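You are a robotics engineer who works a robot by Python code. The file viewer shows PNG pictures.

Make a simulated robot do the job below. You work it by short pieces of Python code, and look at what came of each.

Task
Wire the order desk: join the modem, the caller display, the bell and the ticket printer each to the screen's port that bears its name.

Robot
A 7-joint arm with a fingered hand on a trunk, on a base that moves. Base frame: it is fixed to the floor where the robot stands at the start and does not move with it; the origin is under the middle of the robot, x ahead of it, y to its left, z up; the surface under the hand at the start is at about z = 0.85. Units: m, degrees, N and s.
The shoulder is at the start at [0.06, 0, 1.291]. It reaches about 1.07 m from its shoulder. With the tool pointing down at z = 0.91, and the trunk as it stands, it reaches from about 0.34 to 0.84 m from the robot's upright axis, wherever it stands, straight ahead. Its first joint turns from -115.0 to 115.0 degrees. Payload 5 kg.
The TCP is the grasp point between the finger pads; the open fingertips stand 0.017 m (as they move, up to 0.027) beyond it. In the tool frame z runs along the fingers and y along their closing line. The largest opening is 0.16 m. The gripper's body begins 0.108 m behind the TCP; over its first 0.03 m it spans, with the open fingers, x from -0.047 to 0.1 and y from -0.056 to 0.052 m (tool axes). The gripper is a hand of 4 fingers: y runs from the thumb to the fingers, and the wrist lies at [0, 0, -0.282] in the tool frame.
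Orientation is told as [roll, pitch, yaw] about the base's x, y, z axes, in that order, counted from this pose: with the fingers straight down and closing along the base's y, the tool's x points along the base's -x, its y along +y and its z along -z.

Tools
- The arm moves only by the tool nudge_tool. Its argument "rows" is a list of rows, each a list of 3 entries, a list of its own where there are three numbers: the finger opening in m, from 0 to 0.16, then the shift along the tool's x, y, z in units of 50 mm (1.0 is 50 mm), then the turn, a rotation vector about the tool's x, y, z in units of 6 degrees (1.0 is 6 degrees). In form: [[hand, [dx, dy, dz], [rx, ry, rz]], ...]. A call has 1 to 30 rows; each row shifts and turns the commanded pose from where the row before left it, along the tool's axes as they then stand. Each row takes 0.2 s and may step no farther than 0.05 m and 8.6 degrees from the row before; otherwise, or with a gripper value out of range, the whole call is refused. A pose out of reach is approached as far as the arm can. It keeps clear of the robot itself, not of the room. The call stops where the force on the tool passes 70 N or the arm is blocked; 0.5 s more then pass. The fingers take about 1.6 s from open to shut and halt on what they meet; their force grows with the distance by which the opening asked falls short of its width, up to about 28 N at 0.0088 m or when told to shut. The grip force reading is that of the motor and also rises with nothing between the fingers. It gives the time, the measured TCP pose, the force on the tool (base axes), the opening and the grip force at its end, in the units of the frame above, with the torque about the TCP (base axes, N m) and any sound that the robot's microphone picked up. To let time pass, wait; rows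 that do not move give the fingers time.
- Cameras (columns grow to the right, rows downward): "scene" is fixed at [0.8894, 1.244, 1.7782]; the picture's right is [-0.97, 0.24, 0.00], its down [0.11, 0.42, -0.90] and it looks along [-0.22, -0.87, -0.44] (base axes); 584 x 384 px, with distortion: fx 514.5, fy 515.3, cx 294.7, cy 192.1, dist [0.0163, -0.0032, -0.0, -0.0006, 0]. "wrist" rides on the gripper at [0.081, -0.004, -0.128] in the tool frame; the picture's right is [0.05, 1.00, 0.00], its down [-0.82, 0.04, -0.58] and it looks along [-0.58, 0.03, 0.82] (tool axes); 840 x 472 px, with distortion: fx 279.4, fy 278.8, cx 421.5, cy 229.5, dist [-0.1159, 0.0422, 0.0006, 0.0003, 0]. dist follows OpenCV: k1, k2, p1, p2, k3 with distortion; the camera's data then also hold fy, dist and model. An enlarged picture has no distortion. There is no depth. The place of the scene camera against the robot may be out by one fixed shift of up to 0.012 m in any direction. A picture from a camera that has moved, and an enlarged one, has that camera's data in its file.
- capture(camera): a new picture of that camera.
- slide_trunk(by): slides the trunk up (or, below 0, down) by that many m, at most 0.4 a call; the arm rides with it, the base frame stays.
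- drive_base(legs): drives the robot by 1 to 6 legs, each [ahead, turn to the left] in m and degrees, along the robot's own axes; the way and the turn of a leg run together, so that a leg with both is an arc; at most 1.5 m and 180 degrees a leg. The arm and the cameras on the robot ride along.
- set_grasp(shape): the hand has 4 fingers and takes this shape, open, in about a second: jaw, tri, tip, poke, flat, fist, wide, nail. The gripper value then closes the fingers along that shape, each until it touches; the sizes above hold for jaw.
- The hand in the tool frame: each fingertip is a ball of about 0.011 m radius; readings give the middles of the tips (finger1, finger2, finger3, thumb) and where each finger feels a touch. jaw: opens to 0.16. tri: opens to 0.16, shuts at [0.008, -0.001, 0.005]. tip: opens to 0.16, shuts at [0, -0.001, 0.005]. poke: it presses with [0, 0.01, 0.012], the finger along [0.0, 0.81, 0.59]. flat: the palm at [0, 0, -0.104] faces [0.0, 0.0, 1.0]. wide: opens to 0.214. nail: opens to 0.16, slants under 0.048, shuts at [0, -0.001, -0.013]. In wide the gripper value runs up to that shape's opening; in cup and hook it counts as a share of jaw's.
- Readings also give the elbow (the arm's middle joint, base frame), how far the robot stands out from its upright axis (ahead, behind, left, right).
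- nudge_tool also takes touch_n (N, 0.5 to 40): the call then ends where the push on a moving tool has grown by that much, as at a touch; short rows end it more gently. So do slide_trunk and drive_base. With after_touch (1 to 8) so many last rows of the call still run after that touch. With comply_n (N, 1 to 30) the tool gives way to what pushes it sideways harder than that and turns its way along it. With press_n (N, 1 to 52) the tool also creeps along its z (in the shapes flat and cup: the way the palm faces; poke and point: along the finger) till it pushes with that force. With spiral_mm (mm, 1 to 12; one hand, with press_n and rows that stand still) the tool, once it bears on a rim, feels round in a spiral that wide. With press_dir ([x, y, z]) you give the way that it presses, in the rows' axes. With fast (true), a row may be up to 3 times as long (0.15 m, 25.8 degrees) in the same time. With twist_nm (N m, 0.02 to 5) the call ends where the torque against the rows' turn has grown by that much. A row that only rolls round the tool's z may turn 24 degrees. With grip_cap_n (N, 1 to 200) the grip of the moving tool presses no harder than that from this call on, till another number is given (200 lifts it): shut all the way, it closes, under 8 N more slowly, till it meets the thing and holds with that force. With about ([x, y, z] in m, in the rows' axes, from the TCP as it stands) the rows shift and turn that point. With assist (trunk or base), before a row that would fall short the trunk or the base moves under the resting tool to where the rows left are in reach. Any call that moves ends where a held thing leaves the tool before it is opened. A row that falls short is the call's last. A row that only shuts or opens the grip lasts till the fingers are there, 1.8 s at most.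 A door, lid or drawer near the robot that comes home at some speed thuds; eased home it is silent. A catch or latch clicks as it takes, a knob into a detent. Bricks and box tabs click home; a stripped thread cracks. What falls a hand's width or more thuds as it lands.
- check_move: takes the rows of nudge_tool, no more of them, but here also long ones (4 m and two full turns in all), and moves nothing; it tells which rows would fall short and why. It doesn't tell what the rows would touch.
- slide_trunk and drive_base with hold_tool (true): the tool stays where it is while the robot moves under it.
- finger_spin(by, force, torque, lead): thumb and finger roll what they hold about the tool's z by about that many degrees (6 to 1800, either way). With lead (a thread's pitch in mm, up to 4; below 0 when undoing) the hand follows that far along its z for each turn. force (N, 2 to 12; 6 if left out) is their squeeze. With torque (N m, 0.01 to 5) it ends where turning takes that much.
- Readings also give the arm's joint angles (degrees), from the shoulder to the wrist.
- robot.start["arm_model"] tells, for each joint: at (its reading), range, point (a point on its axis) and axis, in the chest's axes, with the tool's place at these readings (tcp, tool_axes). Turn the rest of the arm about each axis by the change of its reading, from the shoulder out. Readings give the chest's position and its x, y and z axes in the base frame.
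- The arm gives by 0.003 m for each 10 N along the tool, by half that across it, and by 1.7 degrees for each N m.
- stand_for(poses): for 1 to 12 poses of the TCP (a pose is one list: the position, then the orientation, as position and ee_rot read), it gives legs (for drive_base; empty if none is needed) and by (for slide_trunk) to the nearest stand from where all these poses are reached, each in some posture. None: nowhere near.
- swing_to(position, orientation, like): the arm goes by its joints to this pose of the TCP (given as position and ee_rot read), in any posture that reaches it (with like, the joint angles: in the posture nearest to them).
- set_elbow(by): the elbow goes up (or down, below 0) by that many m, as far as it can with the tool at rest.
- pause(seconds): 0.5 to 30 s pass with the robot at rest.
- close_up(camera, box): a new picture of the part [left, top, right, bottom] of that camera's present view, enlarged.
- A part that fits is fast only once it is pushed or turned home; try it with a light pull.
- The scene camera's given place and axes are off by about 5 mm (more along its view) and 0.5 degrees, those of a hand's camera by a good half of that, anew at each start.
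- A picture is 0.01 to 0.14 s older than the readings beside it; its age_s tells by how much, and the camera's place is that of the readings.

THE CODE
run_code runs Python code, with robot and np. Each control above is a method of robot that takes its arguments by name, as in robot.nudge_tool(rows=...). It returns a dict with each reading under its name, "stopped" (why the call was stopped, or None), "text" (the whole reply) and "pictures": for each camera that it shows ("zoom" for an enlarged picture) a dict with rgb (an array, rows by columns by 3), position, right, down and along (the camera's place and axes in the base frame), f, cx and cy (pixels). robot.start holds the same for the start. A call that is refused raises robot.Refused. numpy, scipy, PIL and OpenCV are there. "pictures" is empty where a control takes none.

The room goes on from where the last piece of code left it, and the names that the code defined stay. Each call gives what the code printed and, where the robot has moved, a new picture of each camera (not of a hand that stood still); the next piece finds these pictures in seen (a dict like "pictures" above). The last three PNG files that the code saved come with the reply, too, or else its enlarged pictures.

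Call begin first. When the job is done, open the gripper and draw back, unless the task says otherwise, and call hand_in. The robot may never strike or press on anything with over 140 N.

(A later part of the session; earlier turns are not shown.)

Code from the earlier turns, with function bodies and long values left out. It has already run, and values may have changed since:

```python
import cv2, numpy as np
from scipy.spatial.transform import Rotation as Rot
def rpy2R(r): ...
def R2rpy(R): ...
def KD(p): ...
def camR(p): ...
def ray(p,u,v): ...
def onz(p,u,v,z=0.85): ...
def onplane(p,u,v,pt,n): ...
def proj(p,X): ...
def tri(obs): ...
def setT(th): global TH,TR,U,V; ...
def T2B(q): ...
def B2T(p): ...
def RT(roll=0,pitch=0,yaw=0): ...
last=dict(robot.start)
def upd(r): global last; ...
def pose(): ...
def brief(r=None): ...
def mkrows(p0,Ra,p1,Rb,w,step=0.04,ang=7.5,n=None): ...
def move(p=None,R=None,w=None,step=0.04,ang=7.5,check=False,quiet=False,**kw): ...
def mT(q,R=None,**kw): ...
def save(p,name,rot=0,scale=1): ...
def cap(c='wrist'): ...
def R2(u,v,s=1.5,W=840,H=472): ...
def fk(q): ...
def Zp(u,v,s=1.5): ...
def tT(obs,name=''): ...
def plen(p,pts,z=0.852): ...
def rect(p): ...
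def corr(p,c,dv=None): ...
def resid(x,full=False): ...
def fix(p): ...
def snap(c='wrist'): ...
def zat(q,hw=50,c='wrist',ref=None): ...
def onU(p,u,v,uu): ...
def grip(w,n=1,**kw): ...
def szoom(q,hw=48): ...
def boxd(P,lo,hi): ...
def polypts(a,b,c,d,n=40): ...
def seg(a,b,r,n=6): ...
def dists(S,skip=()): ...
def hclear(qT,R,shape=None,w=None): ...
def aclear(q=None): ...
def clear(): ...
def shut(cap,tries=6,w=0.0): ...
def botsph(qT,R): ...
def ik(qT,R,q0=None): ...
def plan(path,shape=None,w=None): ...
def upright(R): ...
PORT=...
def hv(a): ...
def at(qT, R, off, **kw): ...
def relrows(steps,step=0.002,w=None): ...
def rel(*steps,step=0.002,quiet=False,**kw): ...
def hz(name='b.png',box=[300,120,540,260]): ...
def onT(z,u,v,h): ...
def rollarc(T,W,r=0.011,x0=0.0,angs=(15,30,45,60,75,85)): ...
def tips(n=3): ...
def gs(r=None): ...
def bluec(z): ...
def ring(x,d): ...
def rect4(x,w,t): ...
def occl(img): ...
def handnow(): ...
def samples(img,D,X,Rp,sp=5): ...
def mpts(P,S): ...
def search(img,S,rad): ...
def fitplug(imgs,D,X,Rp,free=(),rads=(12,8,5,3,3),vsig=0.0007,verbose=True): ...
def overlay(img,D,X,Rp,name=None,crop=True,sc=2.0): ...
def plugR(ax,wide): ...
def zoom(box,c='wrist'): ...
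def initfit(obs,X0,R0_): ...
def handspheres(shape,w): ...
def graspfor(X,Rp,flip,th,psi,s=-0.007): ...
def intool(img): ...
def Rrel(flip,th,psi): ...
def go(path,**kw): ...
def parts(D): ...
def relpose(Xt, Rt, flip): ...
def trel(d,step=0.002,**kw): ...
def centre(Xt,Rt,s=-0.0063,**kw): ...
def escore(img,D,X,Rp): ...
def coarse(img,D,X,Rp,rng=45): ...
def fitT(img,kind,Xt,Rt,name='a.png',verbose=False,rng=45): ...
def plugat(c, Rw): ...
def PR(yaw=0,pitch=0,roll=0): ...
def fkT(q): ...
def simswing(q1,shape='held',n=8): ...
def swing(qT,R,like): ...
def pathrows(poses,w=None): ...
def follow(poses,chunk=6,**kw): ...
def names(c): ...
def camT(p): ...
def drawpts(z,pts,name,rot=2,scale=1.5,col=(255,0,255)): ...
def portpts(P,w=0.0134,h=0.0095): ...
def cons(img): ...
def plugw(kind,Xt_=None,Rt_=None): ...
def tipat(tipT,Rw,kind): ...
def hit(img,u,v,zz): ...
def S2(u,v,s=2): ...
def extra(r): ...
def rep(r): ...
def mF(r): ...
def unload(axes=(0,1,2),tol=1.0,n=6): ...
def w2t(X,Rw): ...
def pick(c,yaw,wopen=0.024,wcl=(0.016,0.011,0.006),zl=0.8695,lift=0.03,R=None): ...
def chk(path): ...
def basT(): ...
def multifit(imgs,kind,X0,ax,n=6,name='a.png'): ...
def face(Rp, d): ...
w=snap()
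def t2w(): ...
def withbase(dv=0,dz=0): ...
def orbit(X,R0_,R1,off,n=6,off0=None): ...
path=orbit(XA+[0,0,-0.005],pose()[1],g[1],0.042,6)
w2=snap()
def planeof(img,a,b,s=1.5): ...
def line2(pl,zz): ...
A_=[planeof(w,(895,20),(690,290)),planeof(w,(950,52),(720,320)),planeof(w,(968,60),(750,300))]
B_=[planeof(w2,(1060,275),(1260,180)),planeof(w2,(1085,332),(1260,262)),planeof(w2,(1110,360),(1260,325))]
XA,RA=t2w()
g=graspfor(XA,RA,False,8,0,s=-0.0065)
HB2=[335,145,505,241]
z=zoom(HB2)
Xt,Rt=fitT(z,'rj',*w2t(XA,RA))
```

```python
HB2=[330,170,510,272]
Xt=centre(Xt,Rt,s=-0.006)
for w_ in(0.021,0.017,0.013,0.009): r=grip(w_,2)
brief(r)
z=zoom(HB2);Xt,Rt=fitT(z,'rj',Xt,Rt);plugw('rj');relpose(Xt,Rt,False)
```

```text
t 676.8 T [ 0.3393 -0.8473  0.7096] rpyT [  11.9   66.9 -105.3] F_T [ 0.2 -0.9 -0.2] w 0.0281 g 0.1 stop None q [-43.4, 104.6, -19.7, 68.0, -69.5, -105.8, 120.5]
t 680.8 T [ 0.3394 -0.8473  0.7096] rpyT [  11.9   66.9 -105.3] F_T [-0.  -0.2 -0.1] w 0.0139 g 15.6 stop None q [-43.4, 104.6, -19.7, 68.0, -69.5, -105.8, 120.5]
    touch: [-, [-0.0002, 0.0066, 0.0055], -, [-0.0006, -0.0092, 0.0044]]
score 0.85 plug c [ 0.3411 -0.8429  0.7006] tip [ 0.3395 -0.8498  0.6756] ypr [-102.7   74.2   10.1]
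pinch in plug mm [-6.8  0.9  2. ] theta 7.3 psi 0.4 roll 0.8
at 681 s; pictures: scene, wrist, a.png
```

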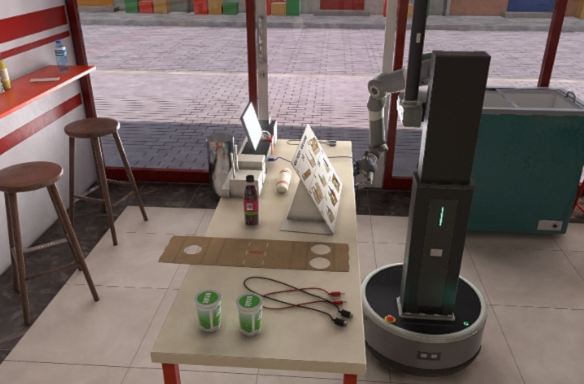

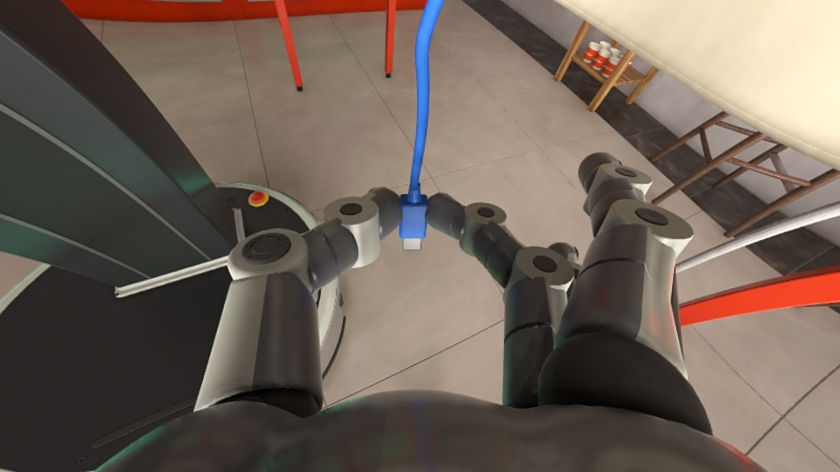

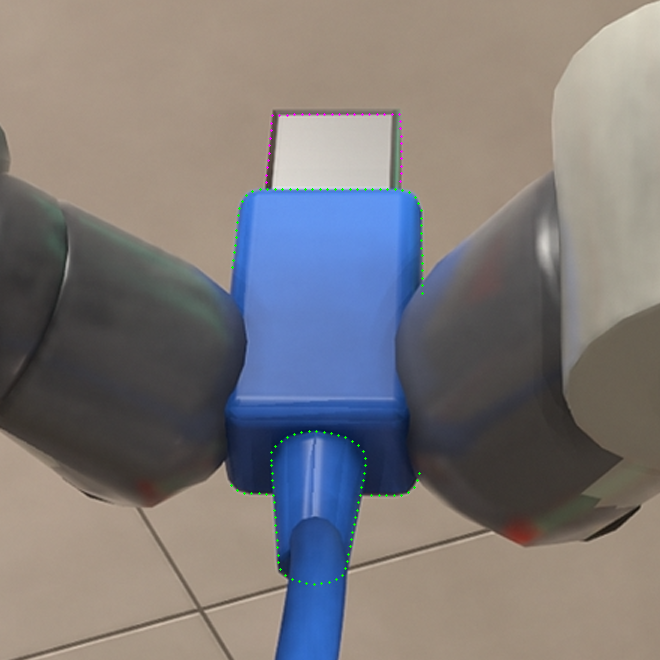

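```python
Rg=pose()[1]
def rotT(R,a): return TR@Rot.from_euler('z',a,degrees=True).as_matrix()@TR.T@R
path=[([0.30,-0.85,0.715],rotT(Rg,-20)),([0.27,-0.86,0.74],rotT(Rg,-35)),([0.26,-0.86,0.80],RT(5,50,-140)),([0.27,-0.85,0.90],RT(0,35,-135)),([0.33,-0.83,0.98],RT(0,15,-120)),([0.42,-0.80,1.0],RT(0,0,-110))]
plan(path,'held',0.016);chk(path)
```

```text
[ 0.3   -0.85   0.715] err 0.0 [ -37.  102.  -18.   85.  -58. -103.  109.] H {'table': 0.0474, 'leg': 0.0976, 'sign': 0.324, 'bell': 0.3704} A {'table': 0.1789, 'leg': 0.2041, 'sign': 0.4526, 'printer': 0.5066}
[ 0.27 -0.86  0.74] err 0.0 [ -30.   99.  -17.   98.  -51. -104.  102.] H {'table': 0.0422, 'leg': 0.0972, 'sign': 0.331, 'bell': 0.4108} A {'table': 0.2425, 'leg': 0.2742, 'sign': 0.4833, 'printer': 0.5575}
[ 0.26 -0.86  0.8 ] err 0.0 [-46.  83. -26. 117. -50. -95.  99.] H {'table': 0.0129, 'leg': 0.1022, 'sign': 0.323, 'bell': 0.3991} A {'table': 0.2415, 'leg': 0.2757, 'sign': 0.4486, 'printer': 0.5221}
[ 0.27 -0.85  0.9 ] err 0.0 [-68.  65. -40. 131. -60. -84. 107.] H {'table': 0.0354, 'leg': 0.1189, 'sign': 0.3108, 'bell': 0.3755} A {'table': 0.2804, 'leg': 0.3218, 'sign': 0.4152, 'printer': 0.5391}
[ 0.33 -0.83  0.98] err 0.0 [-104.   55.  -59.  132.  -78.  -70.  122.] H {'table': 0.1076, 'leg': 0.1887, 'sign': 0.2733, 'bell': 0.3092} A {'table': 0.342, 'sign': 0.3611, 'leg': 0.397, 'printer': 0.4729}
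[ 0.42 -0.8   1.  ] err 0.0 [-112.   45.  -48.  122. -112.  -46.  146.] H {'table': 0.1305, 'sign': 0.1688, 'screen': 0.222, 'bell': 0.2279} A {'sign': 0.2605, 'table': 0.3667, 'panel': 0.3906, 'dome': 0.4022}
every row is in reach
fingertips at the last pose, as now bent (base frame): [[0.24, -0.927, 0.996], [0.157, -0.9, 0.995], [0.202, -0.974, 0.996], [0.131, -0.879, 0.997]]
at 681 s; pictures: scene, wrist
```

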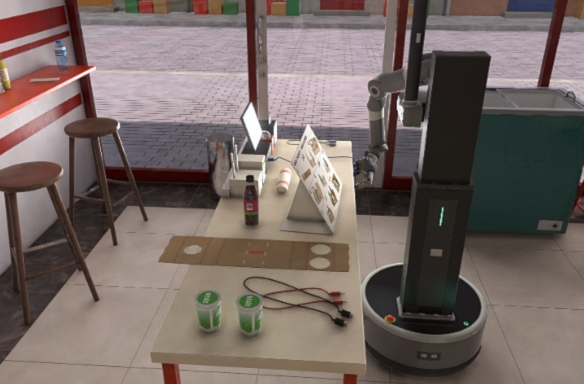

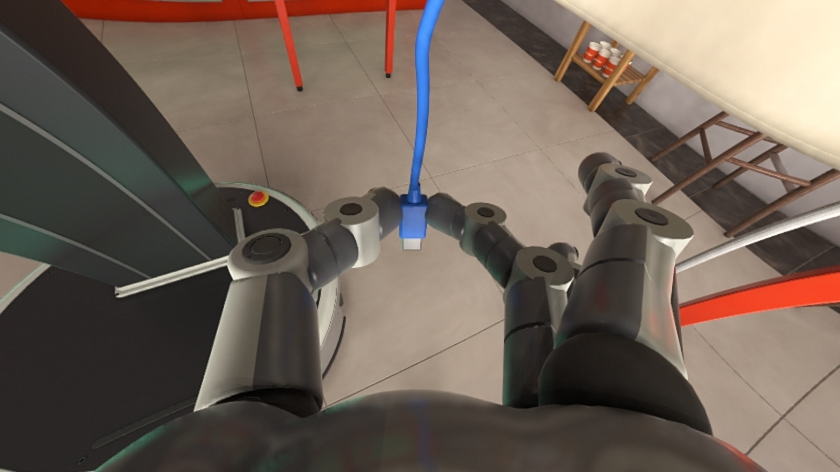

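```python
path=[([0.30,-0.85,0.715],rotT(Rg,-20)),([0.265,-0.86,0.74],rotT(Rg,-40)),([0.245,-0.86,0.80],RT(5,50,-150)),([0.26,-0.85,0.90],RT(0,35,-150))]
plan(path,'held',0.016);chk(path)
ok=go(path,step=0.015,ang=4,touch_n=4)
r=upd(robot.slide_trunk(by=0.05));brief(r);print(r['trunk travel left (down, up)'])
if ok: go([([0.36,-0.80,0.99],RT(0,5,-150))],step=0.02,ang=5)
w=snap();save(w,'a.png',0,1.5)
```

```text
[ 0.3   -0.85   0.715] err 0.0 [ -37.  102.  -18.   85.  -58. -103.  109.] H {'table': 0.0474, 'leg': 0.0976, 'sign': 0.324, 'bell': 0.3704} A {'table': 0.1789, 'leg': 0.2041, 'sign': 0.4526, 'printer': 0.5066}
[ 0.265 -0.86   0.74 ] err 0.0 [ -28.   99.  -16.  100.  -47. -104.  100.] H {'table': 0.0494, 'leg': 0.1021, 'sign': 0.3324, 'bell': 0.4224} A {'table': 0.2549, 'leg': 0.2884, 'sign': 0.4892, 'printer': 0.5674}
[ 0.245 -0.86   0.8  ] err 0.0 [-41.  83. -24. 121. -44. -95.  96.] H {'table': 0.0399, 'leg': 0.1112, 'sign': 0.3279, 'bell': 0.4261} A {'table': 0.2717, 'leg': 0.3111, 'sign': 0.4691, 'printer': 0.547}
[ 0.26 -0.85  0.9 ] err 0.0 [-63.  62. -35. 137. -52. -81. 105.] H {'table': 0.0583, 'leg': 0.1287, 'sign': 0.3114, 'bell': 0.4009} A {'table': 0.3023, 'leg': 0.3502, 'sign': 0.4446, 'printer': 0.5682}
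every row is in reach
fingertips at the last pose, as now bent (base frame): [[0.024, -0.976, 0.915], [-0.016, -0.901, 0.897], [-0.024, -0.985, 0.88], [-0.023, -0.869, 0.898]]
t 682.9 T [ 0.3    -0.8512  0.7147] rpyT [  11.9   66.6 -125.2] F_T [ 0.3 -0.5  0.2] w 0.0139 g 15.6 stop None q [-36.2, 101.7, -17.7, 85.5, -59.8, -101.5, 107.9]
    touch: [-, [0.0008, 0.0066, 0.005], -, [0.0, -0.0095, 0.0043]]
hand {'table': 0.0407, 'leg': 0.0657, 'sign': 0.3256, 'bell': 0.3606} arm {'table': 0.1798, 'leg': 0.2037, 'sign': 0.4557, 'printer': 0.5088} [ 0.206 -0.957  1.2  ]
t 685.1 T [ 0.2653 -0.8586  0.7409] rpyT [  12.3   66.9 -145.1] F_T [ 0.1 -1.3  0. ] w 0.0139 g 15.6 stop None q [-26.7, 99.1, -15.1, 100.6, -49.0, -102.6, 98.7]
    touch: [-, [-0.0004, 0.0069, 0.0055], -, [-0.0003, -0.0095, 0.0048]]
hand {'table': 0.0452, 'leg': 0.0796, 'sign': 0.3314, 'bell': 0.4222} arm {'table': 0.2585, 'leg': 0.2917, 'sign': 0.4924, 'printer': 0.5751} [ 0.156 -0.991  1.218]
t 688.0 T [ 0.2437 -0.8608  0.7989] rpyT [   5.    50.3 -150.1] F_T [-0.3 -0.7 -0.5] w 0.0139 g 15.8 stop None q [-39.4, 82.2, -22.6, 122.0, -46.0, -93.0, 94.8]
    touch: [-, [0.0, 0.0072, 0.0048], -, [0.0, -0.0087, 0.0044]]
hand {'table': 0.0414, 'leg': 0.0887, 'sign': 0.3299, 'printer': 0.4271} arm {'table': 0.2741, 'leg': 0.3131, 'sign': 0.4788, 'printer': 0.5565} [ 0.231 -0.962  1.328]
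t 692.7 T [ 0.2591 -0.8498  0.9021] rpyT [  -0.2   35.  -149.9] F_T [ 0.3 -1.2  0. ] w 0.0139 g 15.4 stop None q [-61.1, 59.8, -33.7, 137.9, -54.4, -77.6, 104.3]
    touch: [-, [-0.0008, 0.0073, 0.0052], -, [0.0001, -0.0091, 0.0042]]
hand {'table': 0.0602, 'leg': 0.1167, 'sign': 0.3125, 'printer': 0.3959} arm {'table': 0.3037, 'leg': 0.3514, 'sign': 0.4572, 'printer': 0.5752} [ 0.294 -0.841  1.477]
t 693.9 T [ 0.2612 -0.8498  0.9514] rpyT [  -0.1   35.  -149.9] F_T [ 1.  -0.1 -0.1] w 0.0139 g 15.8 stop None q [-60.8, 59.8, -33.5, 137.9, -54.4, -77.4, 104.1]
    touch: [-, [0.0001, 0.0068, 0.0049], -, [0.0003, -0.0092, 0.0041]]
[-0.97, 0.02]
t 695.8 T [ 0.3605 -0.7994  0.9896] rpyT [   0.1    5.  -150.3] F_T [-0.2  0.2 -0.1] w 0.0139 g 16.0 stop None q [-99.1, 43.9, -36.1, 132.5, -92.7, -32.8, 153.9]
    touch: [-, [0.0006, 0.0073, 0.0049], -, [0.0004, -0.0091, 0.0039]]
hand {'table': 0.1198, 'leg': 0.2024, 'sign': 0.214, 'printer': 0.2944} arm {'sign': 0.304, 'table': 0.3556, 'leg': 0.4395, 'dome': 0.455} [ 0.289 -0.629  1.618]
at 696 s; pictures: scene, wrist, a.png
```

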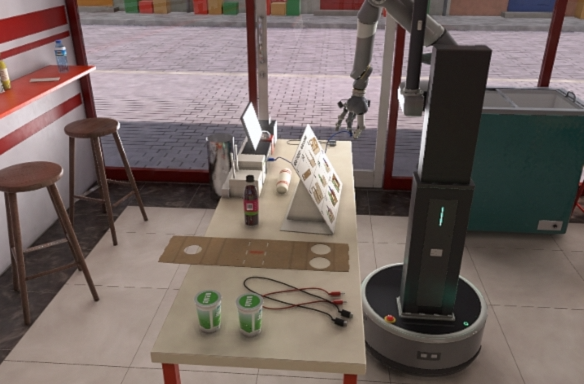

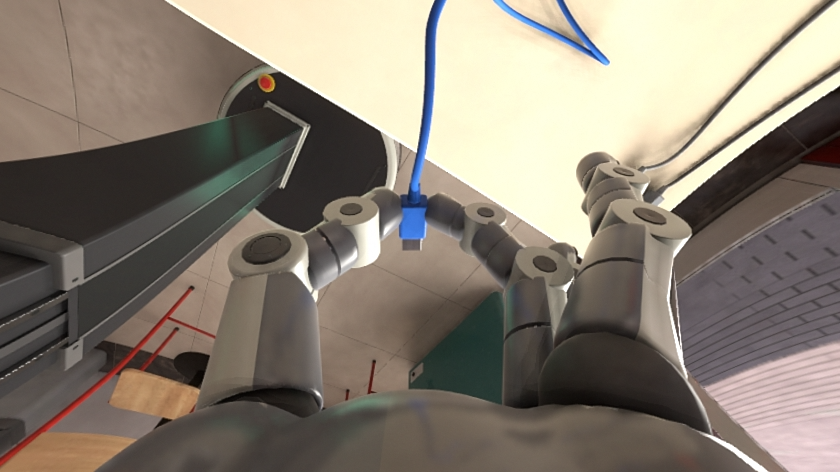

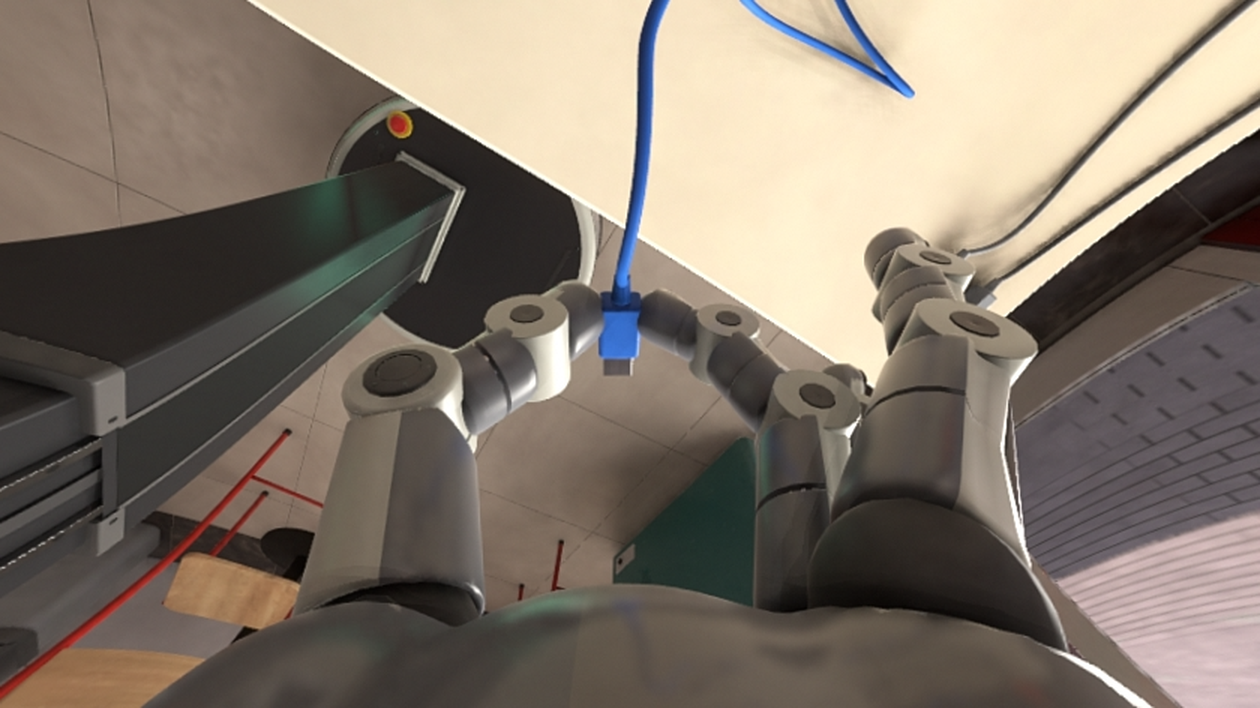

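```python
go([([0.38,-0.80,1.02],RT(0,42,-150))],step=0.02,ang=5)
w=snap();save(w,'a.png',0,1.5)
save(szoom([0.5,-0.8,0.92],70),'b.png',scale=2)
```

```text
t 697.9 T [ 0.3801 -0.7998  1.0215] rpyT [  -0.1   42.  -150. ] F_T [-0.7 -1.5 -0.4] w 0.0139 g 15.6 stop None q [-66.7, 45.5, -24.2, 138.0, -55.9, -68.8, 114.3]
    touch: [-, [-0.0002, 0.0064, 0.0049], -, [0.0004, -0.0093, 0.0042]]
hand {'table': 0.1375, 'leg': 0.2113, 'sign': 0.2411, 'printer': 0.2966} arm {'table': 0.3407, 'leg': 0.3968, 'sign': 0.4247, 'printer': 0.5285} [ 0.267 -0.787  1.607]
at 698 s; pictures: scene, wrist, a.png, b.png
```

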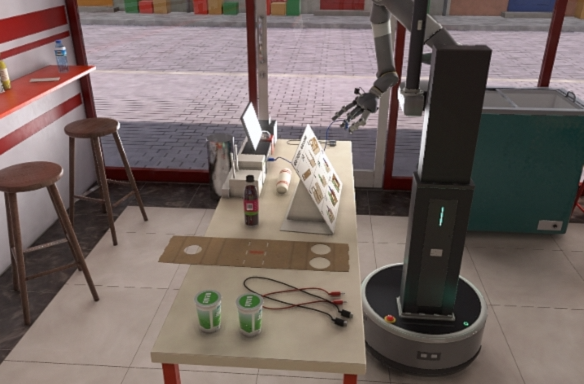

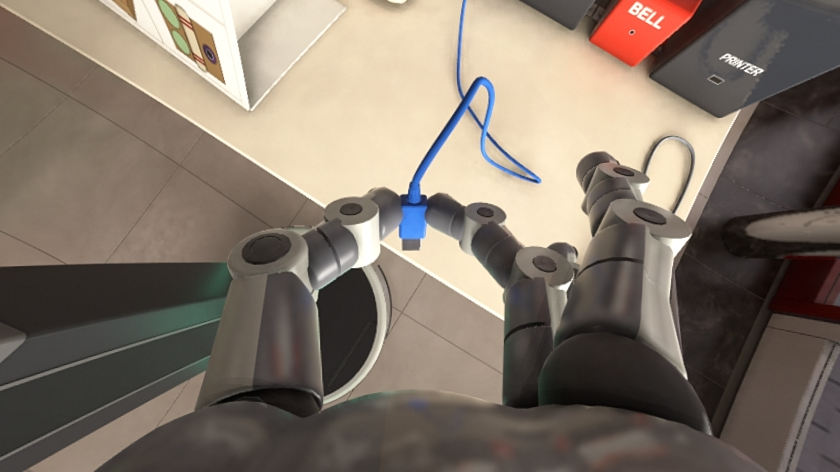

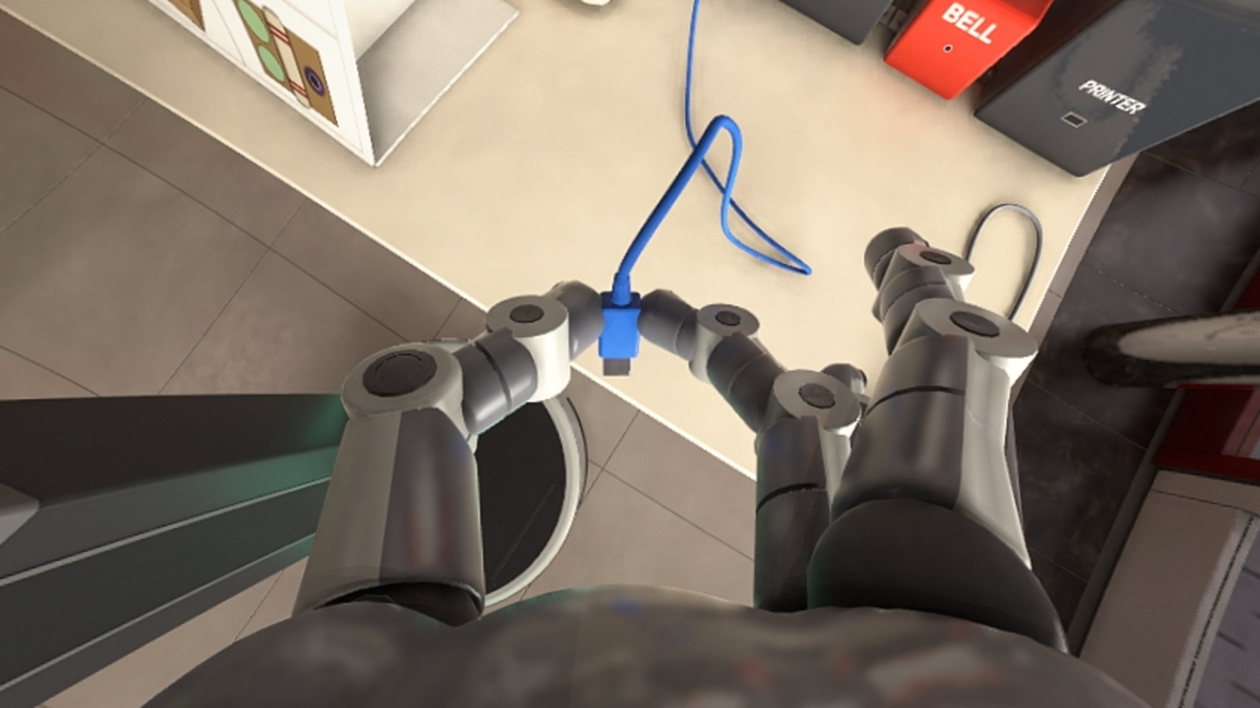

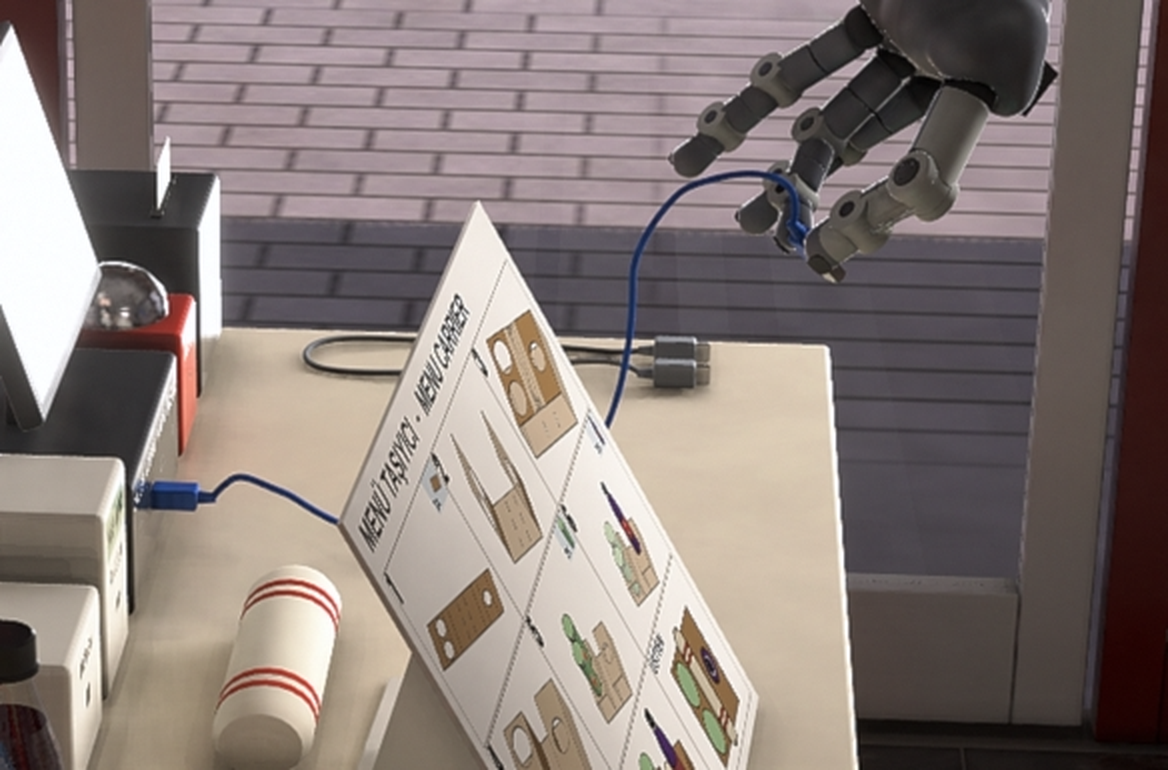

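```python
Pm=np.array(PORT['modem'])+[-0.002,0,0]
gm=tipat(Pm+[-0.012,0,0],PR(0,0,0),'rj');print(gm[0],R2rpy(TR.T@gm[1]))
path=[([0.42,-0.78,1.02],RT(0,15,-130)),([0.48,-0.78,1.02],RT(0,5,-100)),([0.55,-0.78,1.02],RT(0,0,-60)),([0.62,-0.76,1.0],RT(0,0,-25)),([0.675,-0.70,0.96],RT(0,0,0)),([0.685,-0.62,0.94],RT(0,0,0)),([0.685,-0.55,0.935],RT(0,0,0)),([0.685,-0.49,0.935],RT(0,0,0)),([0.688,-0.44,0.93],RT(0,-3,0)),gm]
plan(path,'held',0.016);chk(path)
```

```text
[ 0.6946 -0.4365  0.8959] [ 4.2755 -7.3145  0.2518]
[ 0.42 -0.78  1.02] err 0.0 [-101.   45.  -41.  126.  -89.  -49.  141.] H {'table': 0.1476, 'sign': 0.1963, 'screen': 0.2384, 'dome': 0.2391} A {'sign': 0.3133, 'table': 0.3771, 'panel': 0.4379, 'dome': 0.4398}
[ 0.48 -0.78  1.02] err 0.0 [-109.   52.  -45.  111. -105.  -54.  140.] H {'sign': 0.1463, 'table': 0.1501, 'screen': 0.1758, 'dome': 0.1817} A {'sign': 0.2558, 'panel': 0.3478, 'dome': 0.3788, 'table': 0.3856}
[ 0.55 -0.78  1.02] err 0.0 [-109.   57.  -43.   98. -114.  -55.  115.] H {'screen': 0.1182, 'sign': 0.1405, 'panel': 0.141, 'dome': 0.1467} A {'sign': 0.2279, 'panel': 0.2842, 'dome': 0.3427, 'screen': 0.3544}
[ 0.62 -0.76  1.  ] err 0.0 [-105.   63.  -38.   83. -119.  -59.   93.] H {'screen': 0.076, 'panel': 0.0965, 'caller': 0.1025, 'wrap': 0.1047} A {'sign': 0.2078, 'panel': 0.2156, 'dome': 0.3007, 'screen': 0.3083}
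[ 0.675 -0.7    0.96 ] err 0.0 [-105.   71.  -34.   68. -122.  -61.   80.] H {'caller': 0.0278, 'screen': 0.0384, 'wrap': 0.0496, 'panel': 0.0713} A {'panel': 0.1476, 'sign': 0.1629, 'caller': 0.2464, 'screen': 0.2549}
[ 0.685 -0.62   0.94 ] err 0.0 [-110.   74.  -33.   64. -122.  -62.   88.] H {'caller': 0.0149, 'wrap': 0.0293, 'modem': 0.036, 'screen': 0.0471} A {'sign': 0.1168, 'panel': 0.1276, 'caller': 0.2079, 'ant': 0.2252}
[ 0.685 -0.55   0.935] err 0.0 [-112.   74.  -26.   62. -131.  -60.   98.] H {'modem': 0.0169, 'wrap': 0.0243, 'sign': 0.0354, 'caller': 0.036} A {'sign': 0.1014, 'panel': 0.1335, 'ant': 0.1929, 'caller': 0.2019}
[ 0.685 -0.49   0.935] err 0.0 [-112.   74.  -17.   58. -142.  -60.  109.] H {'modem': 0.0169, 'wrap': 0.0273, 'sign': 0.0315, 'caller': 0.044} A {'sign': 0.0979, 'panel': 0.1585, 'ant': 0.1815, 'caller': 0.2028}
[ 0.688 -0.44   0.93 ] err 0.0 [-112.   74.   -9.   57. -155.  -55.  117.] H {'wrap': 0.0252, 'sign': 0.0297, 'modem': 0.0335, 'caller': 0.0507} A {'sign': 0.0826, 'ant': 0.1868, 'panel': 0.1938, 'caller': 0.2092}
[ 0.695 -0.436  0.896] err 0.0 [-110.   75.   -6.   60. -156.  -43.  109.] H {'wrap': 0.0117, 'modem': 0.0235, 'table': 0.0242, 'sign': 0.0269} A {'sign': 0.0501, 'ant': 0.171, 'caller': 0.1752, 'panel': 0.1805}
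every row is in reach
fingertips at the last pose, as now bent (base frame): [[0.521, -0.533, 0.894], [0.525, -0.619, 0.891], [0.577, -0.551, 0.902], [0.514, -0.65, 0.89]]
at 698 s; pictures: scene, wrist
```

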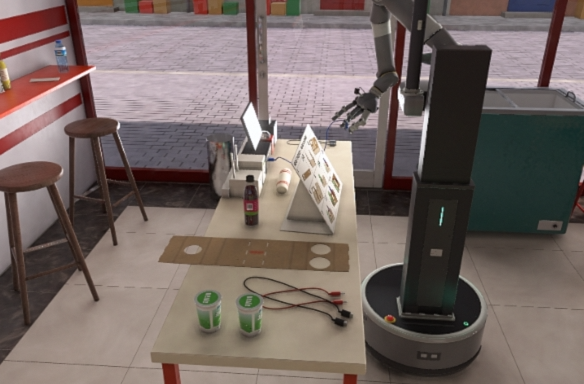

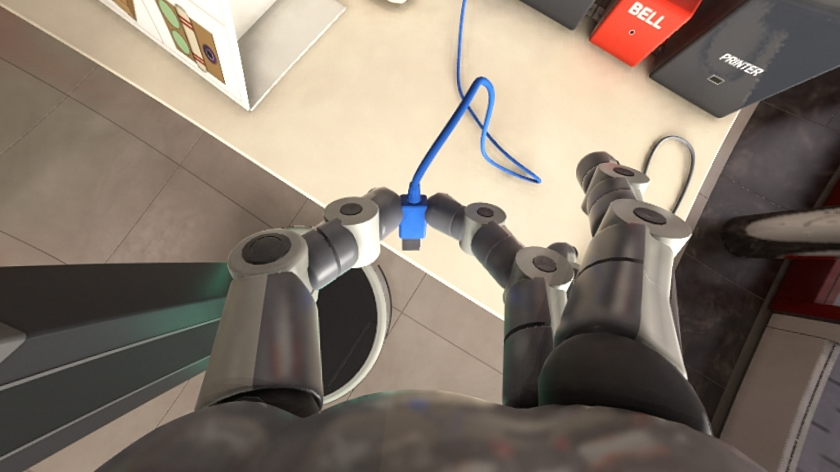

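```python
def jpath(q1,n=16):
    q0=np.array(last['joint angles']);return [fkT(q0+(np.array(q1)-q0)*s) for s in np.linspace(0,1,n+1)[1:]]
q1,e=ik([0.53,-0.78,1.02],RT(0,0,-90),[-65,50,10,105,-15,35,0]);print(q1.round(0),e)
simswing(q1,n=6)
ps=jpath(q1,18);print(robot.check_move(rows=pathrows(ps)[:30])['text'])
```

```text
[-68.  45.  11. 102. -25.  39. -13.] 0.002150889428412733
0.00 [ 0.38  -0.801  1.022] [  -0.   42. -150.] [('table', 0.1376), ('leg', 0.2175)] [('table', 0.3407)]
0.17 [ 0.426 -0.85   0.995] [  17.   31. -134.] [('table', 0.1204), ('leg', 0.2006)] [('table', 0.3213)]
0.33 [ 0.465 -0.884  0.982] [  24.   17. -124.] [('table', 0.1049), ('printer', 0.1965)] [('table', 0.3146)]
0.50 [ 0.494 -0.896  0.979] [  24.    5. -118.] [('table', 0.102), ('printer', 0.1611)] [('sign', 0.3083)]
0.67 [ 0.513 -0.884  0.984] [  18.   -3. -110.] [('table', 0.1078), ('dome', 0.1373)] [('sign', 0.2724)]
0.83 [ 0.524 -0.845  0.996] [   9.   -5. -101.] [('table', 0.1227), ('dome', 0.1272)] [('sign', 0.2444)]
1.00 [ 0.53 -0.78  1.02] [  0.  -0. -90.] [('sign', 0.122), ('screen', 0.1354)] [('sign', 0.2289)]
every row is in reach
fingertips at the last pose, as now bent (base frame): [[0.356, -0.909, 1.015], [0.269, -0.912, 1.014], [0.337, -0.966, 1.015], [0.238, -0.901, 1.016]]
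at 698 s; pictures: scene, wrist
```

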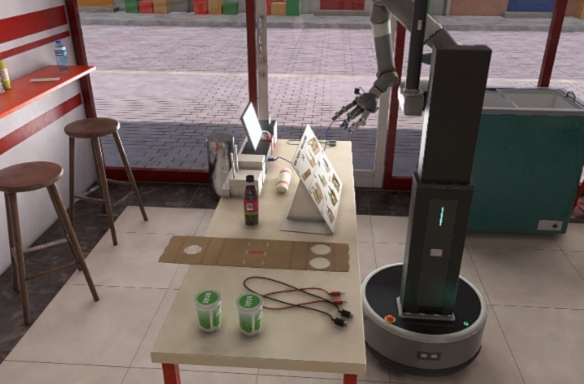

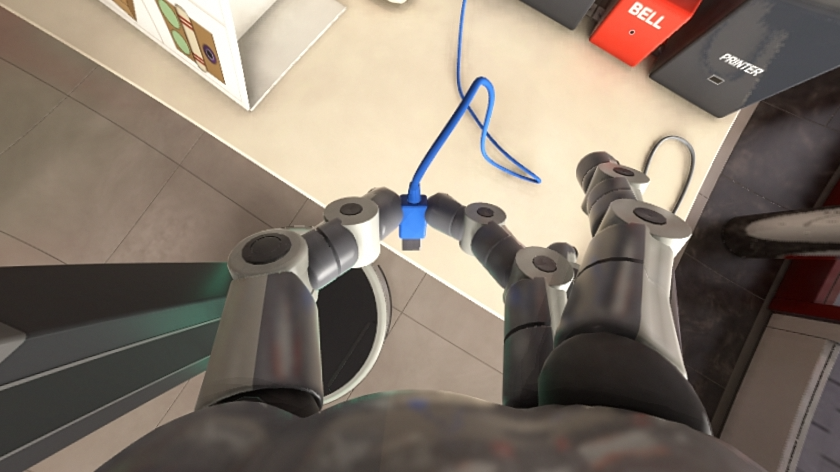

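```python
ok=follow(ps,6)
print(last['joint angles'])
if ok and last['joint angles'][5]>0:
    go([([0.57,-0.78,1.02],RT(0,0,-55)),([0.62,-0.76,1.0],RT(0,0,-25)),([0.67,-0.70,0.97],RT(0,0,0))],step=0.02,ang=5)
w=snap();save(w,'a.png',0,1.5)
save(szoom([0.6,-0.7,0.92],60),'b.png',scale=2)
```

```text
t 699.5 T [ 0.4647 -0.8838  0.9808] rpyT [  23.6   17.1 -124.2] F_T [-0.   0.1 -0.1] w 0.0139 g 15.3 stop None q [-85.9, 51.5, -32.8, 125.9, -46.7, -47.8, 91.6]
    touch: [-, [-0.0005, 0.0066, 0.0058], -, [0.0, -0.0087, 0.0039]]
t 701.4 T [ 0.5128 -0.8844  0.9846] rpyT [  18.4   -3.3 -110.4] F_T [-0.1 -0.3 -0.2] w 0.0138 g 15.3 stop None q [-98.7, 53.4, -37.2, 114.6, -80.2, -26.6, 106.1]
    touch: [-, [0.0003, 0.0074, 0.0047], -, [0.0008, -0.0093, 0.0032]]
t 703.1 T [ 0.5302 -0.7806  1.0205] rpyT [ -0.1   0.1 -90.1] F_T [ 0.9 -0.3 -0.3] w 0.0138 g 15.3 stop None q [-105.4, 52.1, -37.7, 102.2, -121.3, -49.3, 145.5]
    touch: [-, [0.0, 0.0064, 0.0054], -, [0.0001, -0.0087, 0.0038]]
[-105.4, 52.1, -37.7, 102.2, -121.3, -49.3, 145.5]
at 703 s; pictures: scene, wrist, a.png, b.png
```

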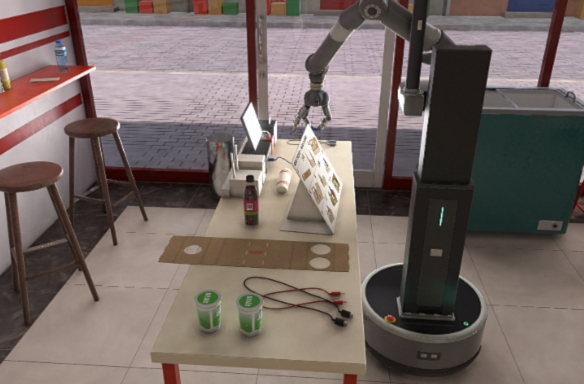

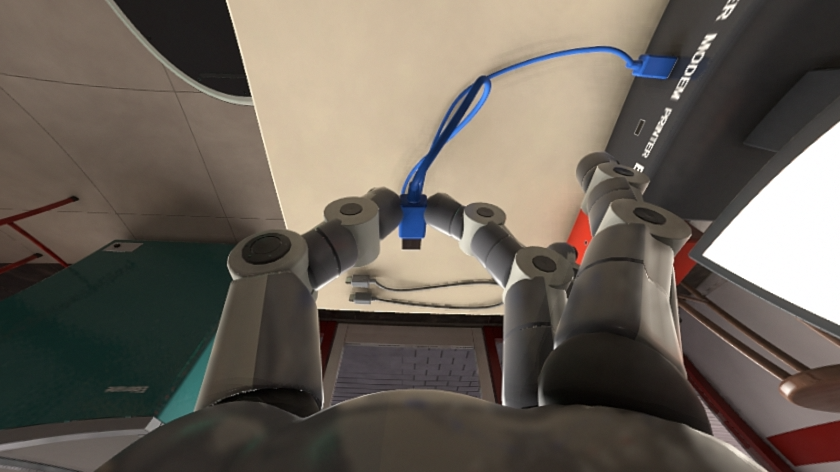

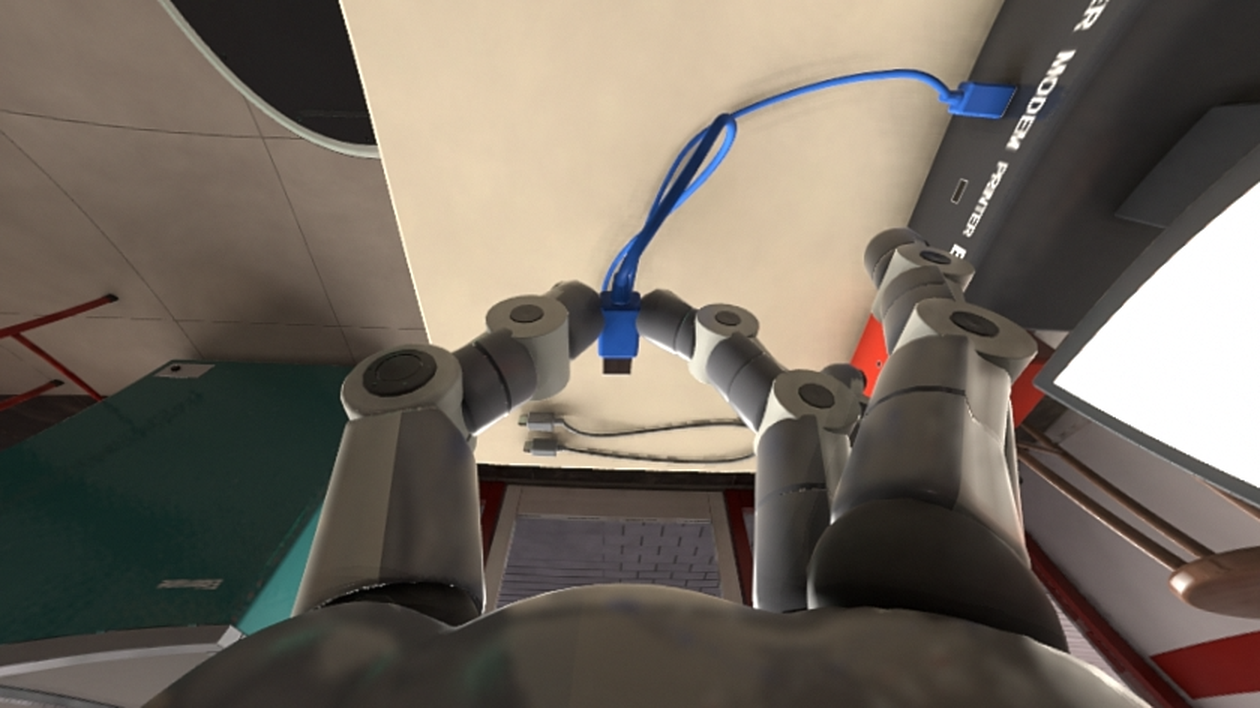

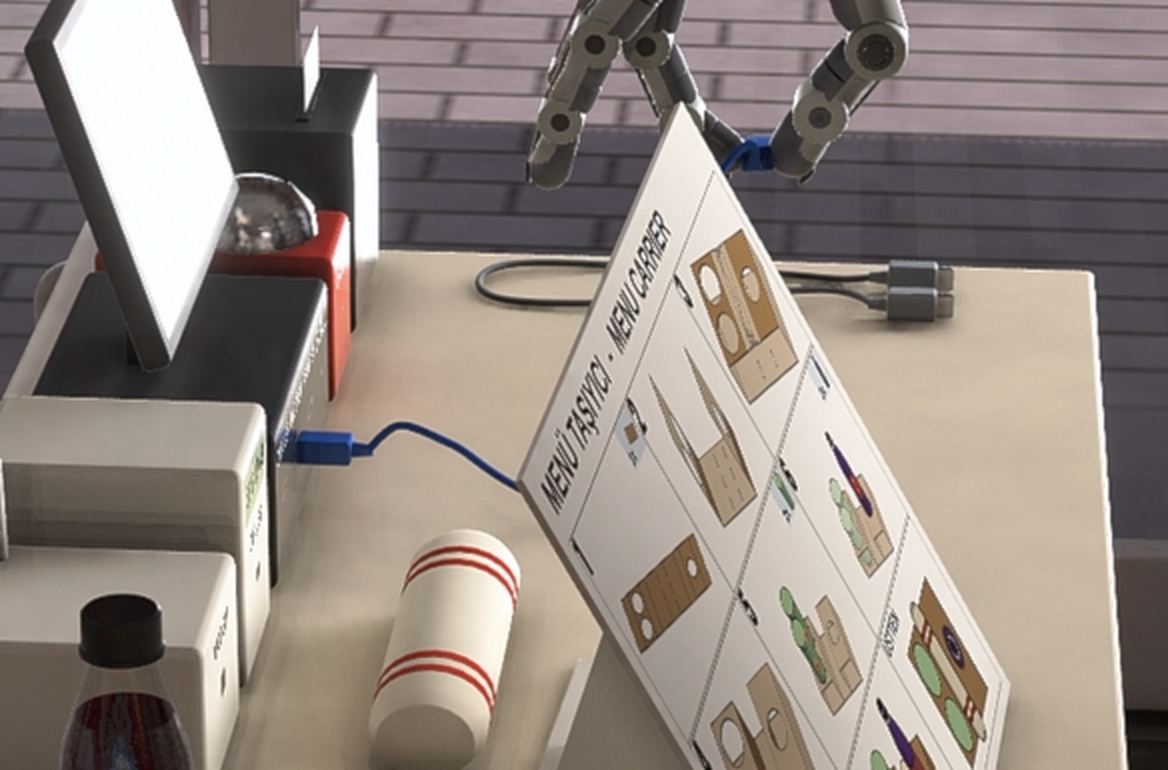

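```python
go([([0.44,-0.78,1.0],RT(10,0,-90))],step=0.02,ang=5)
q0=np.array(last['joint angles']);q1=q0.copy();q1[5]=12
simswing(q1,n=4)
```

```text
t 704.7 T [ 0.4396 -0.7795  0.9998] rpyT [  9.9   0.1 -90. ] F_T [-0.  -0.2  0.3] w 0.0138 g 15.1 stop None q [-88.8, 39.0, -18.3, 126.4, -109.1, -17.8, 105.1]
    touch: [-, [0.0005, 0.007, 0.0058], -, [0.0004, -0.0091, 0.0039]]
hand {'table': 0.1267, 'sign': 0.1674, 'screen': 0.2007, 'dome': 0.2009} arm {'sign': 0.2571, 'table': 0.3627, 'panel': 0.415, 'dome': 0.4224} [ 0.271 -0.671  1.637]
0.00 [ 0.441 -0.78   1.   ] [ 10.   0. -90.] [('table', 0.1271), ('sign', 0.1673)] [('sign', 0.2571)]
0.25 [ 0.447 -0.81   1.003] [ 12.  -5. -95.] [('table', 0.129), ('sign', 0.1715)] [('sign', 0.2571)]
0.50 [ 0.451 -0.841  1.009] [  14.  -10. -100.] [('table', 0.1341), ('sign', 0.18)] [('sign', 0.2571)]
0.75 [ 0.453 -0.872  1.018] [  17.  -15. -105.] [('table', 0.1423), ('sign', 0.1922)] [('sign', 0.2571)]
1.00 [ 0.451 -0.901  1.03 ] [  21.  -20. -111.] [('table', 0.1535), ('sign', 0.2073)] [('sign', 0.2571)]
at 705 s; pictures: scene, wrist
```

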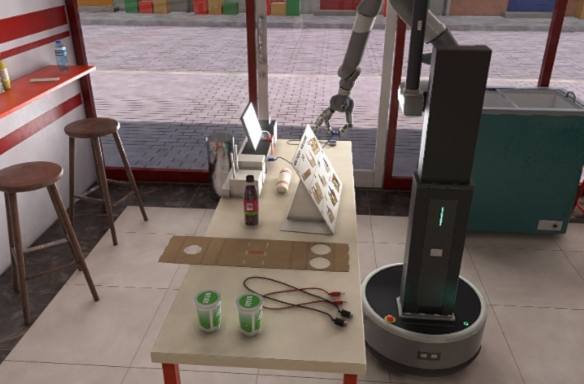

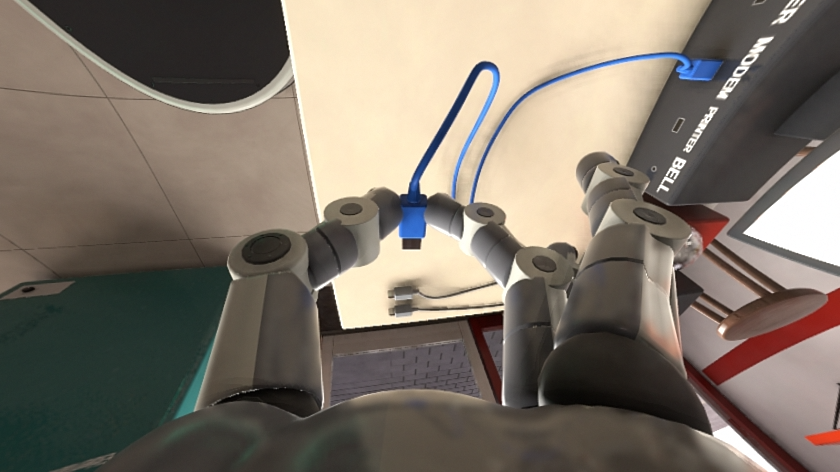

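```python
q1[5]=18
ok=follow(jpath(q1,8),8)
if ok and last['joint angles'][5]>5:
    q1,e=ik([0.55,-0.79,1.02],RT(0,0,-70),[-65,50,10,105,-35,35,-10]);print(q1.round(0),e)
    simswing(q1,n=4)
    ok=follow(jpath(q1,16),8)
save(snap(),'a.png',0,1.5)
```

```text
t 706.9 T [ 0.4502 -0.9247  1.0417] rpyT [  23.9  -23.5 -116. ] F_T [ 0.3 -0.5  0.6] w 0.0138 g 15.3 stop None q [-86.8, 38.6, -16.3, 126.2, -109.0, 19.1, 103.7]
    touch: [-, [0.0, 0.0072, 0.0045], -, [-0.0001, -0.0087, 0.0046]]
[-62.  48.  19.  98. -35.  44. -28.] 0.004558070509773206
0.00 [ 0.45  -0.925  1.042] [  24.  -24. -116.] [('table', 0.1653), ('printer', 0.21)] [('sign', 0.2579)]
0.25 [ 0.479 -0.921  1.033] [  17.  -27. -106.] [('table', 0.1577), ('printer', 0.1766)] [('sign', 0.2336)]
0.50 [ 0.498 -0.899  1.019] [  6. -25. -94.] [('table', 0.1473), ('dome', 0.1532)] [('sign', 0.2192)]
0.75 [ 0.518 -0.854  1.01 ] [ -1. -15. -82.] [('dome', 0.1331), ('table', 0.1356)] [('sign', 0.2188)]
1.00 [ 0.55 -0.79  1.02] [  0.  -0. -70.] [('screen', 0.1165), ('dome', 0.1285)] [('sign', 0.2357)]
t 709.0 T [ 0.4964 -0.8971  1.02  ] rpyT [  6.1 -25.5 -94.1] F_T [-0.1  0.2  0.6] w 0.0138 g 15.2 stop None q [-78.0, 43.5, -2.8, 112.3, -67.8, 29.2, 36.9]
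    touch: [-, [-0.0002, 0.0068, 0.0051], -, [-0.0003, -0.0092, 0.0043]]
t 711.1 T [ 0.549  -0.7887  1.0171] rpyT [  0.1   0.1 -69.8] F_T [ 0.2  0.3 -0.3] w 0.0138 g 15.4 stop None q [-54.9, 50.7, 28.3, 98.1, -46.6, 46.9, -21.5]
    touch: [-, [-0.0003, 0.0069, 0.0053], -, [0.0, -0.0091, 0.004]]
at 711 s; pictures: scene, wrist, a.png
```

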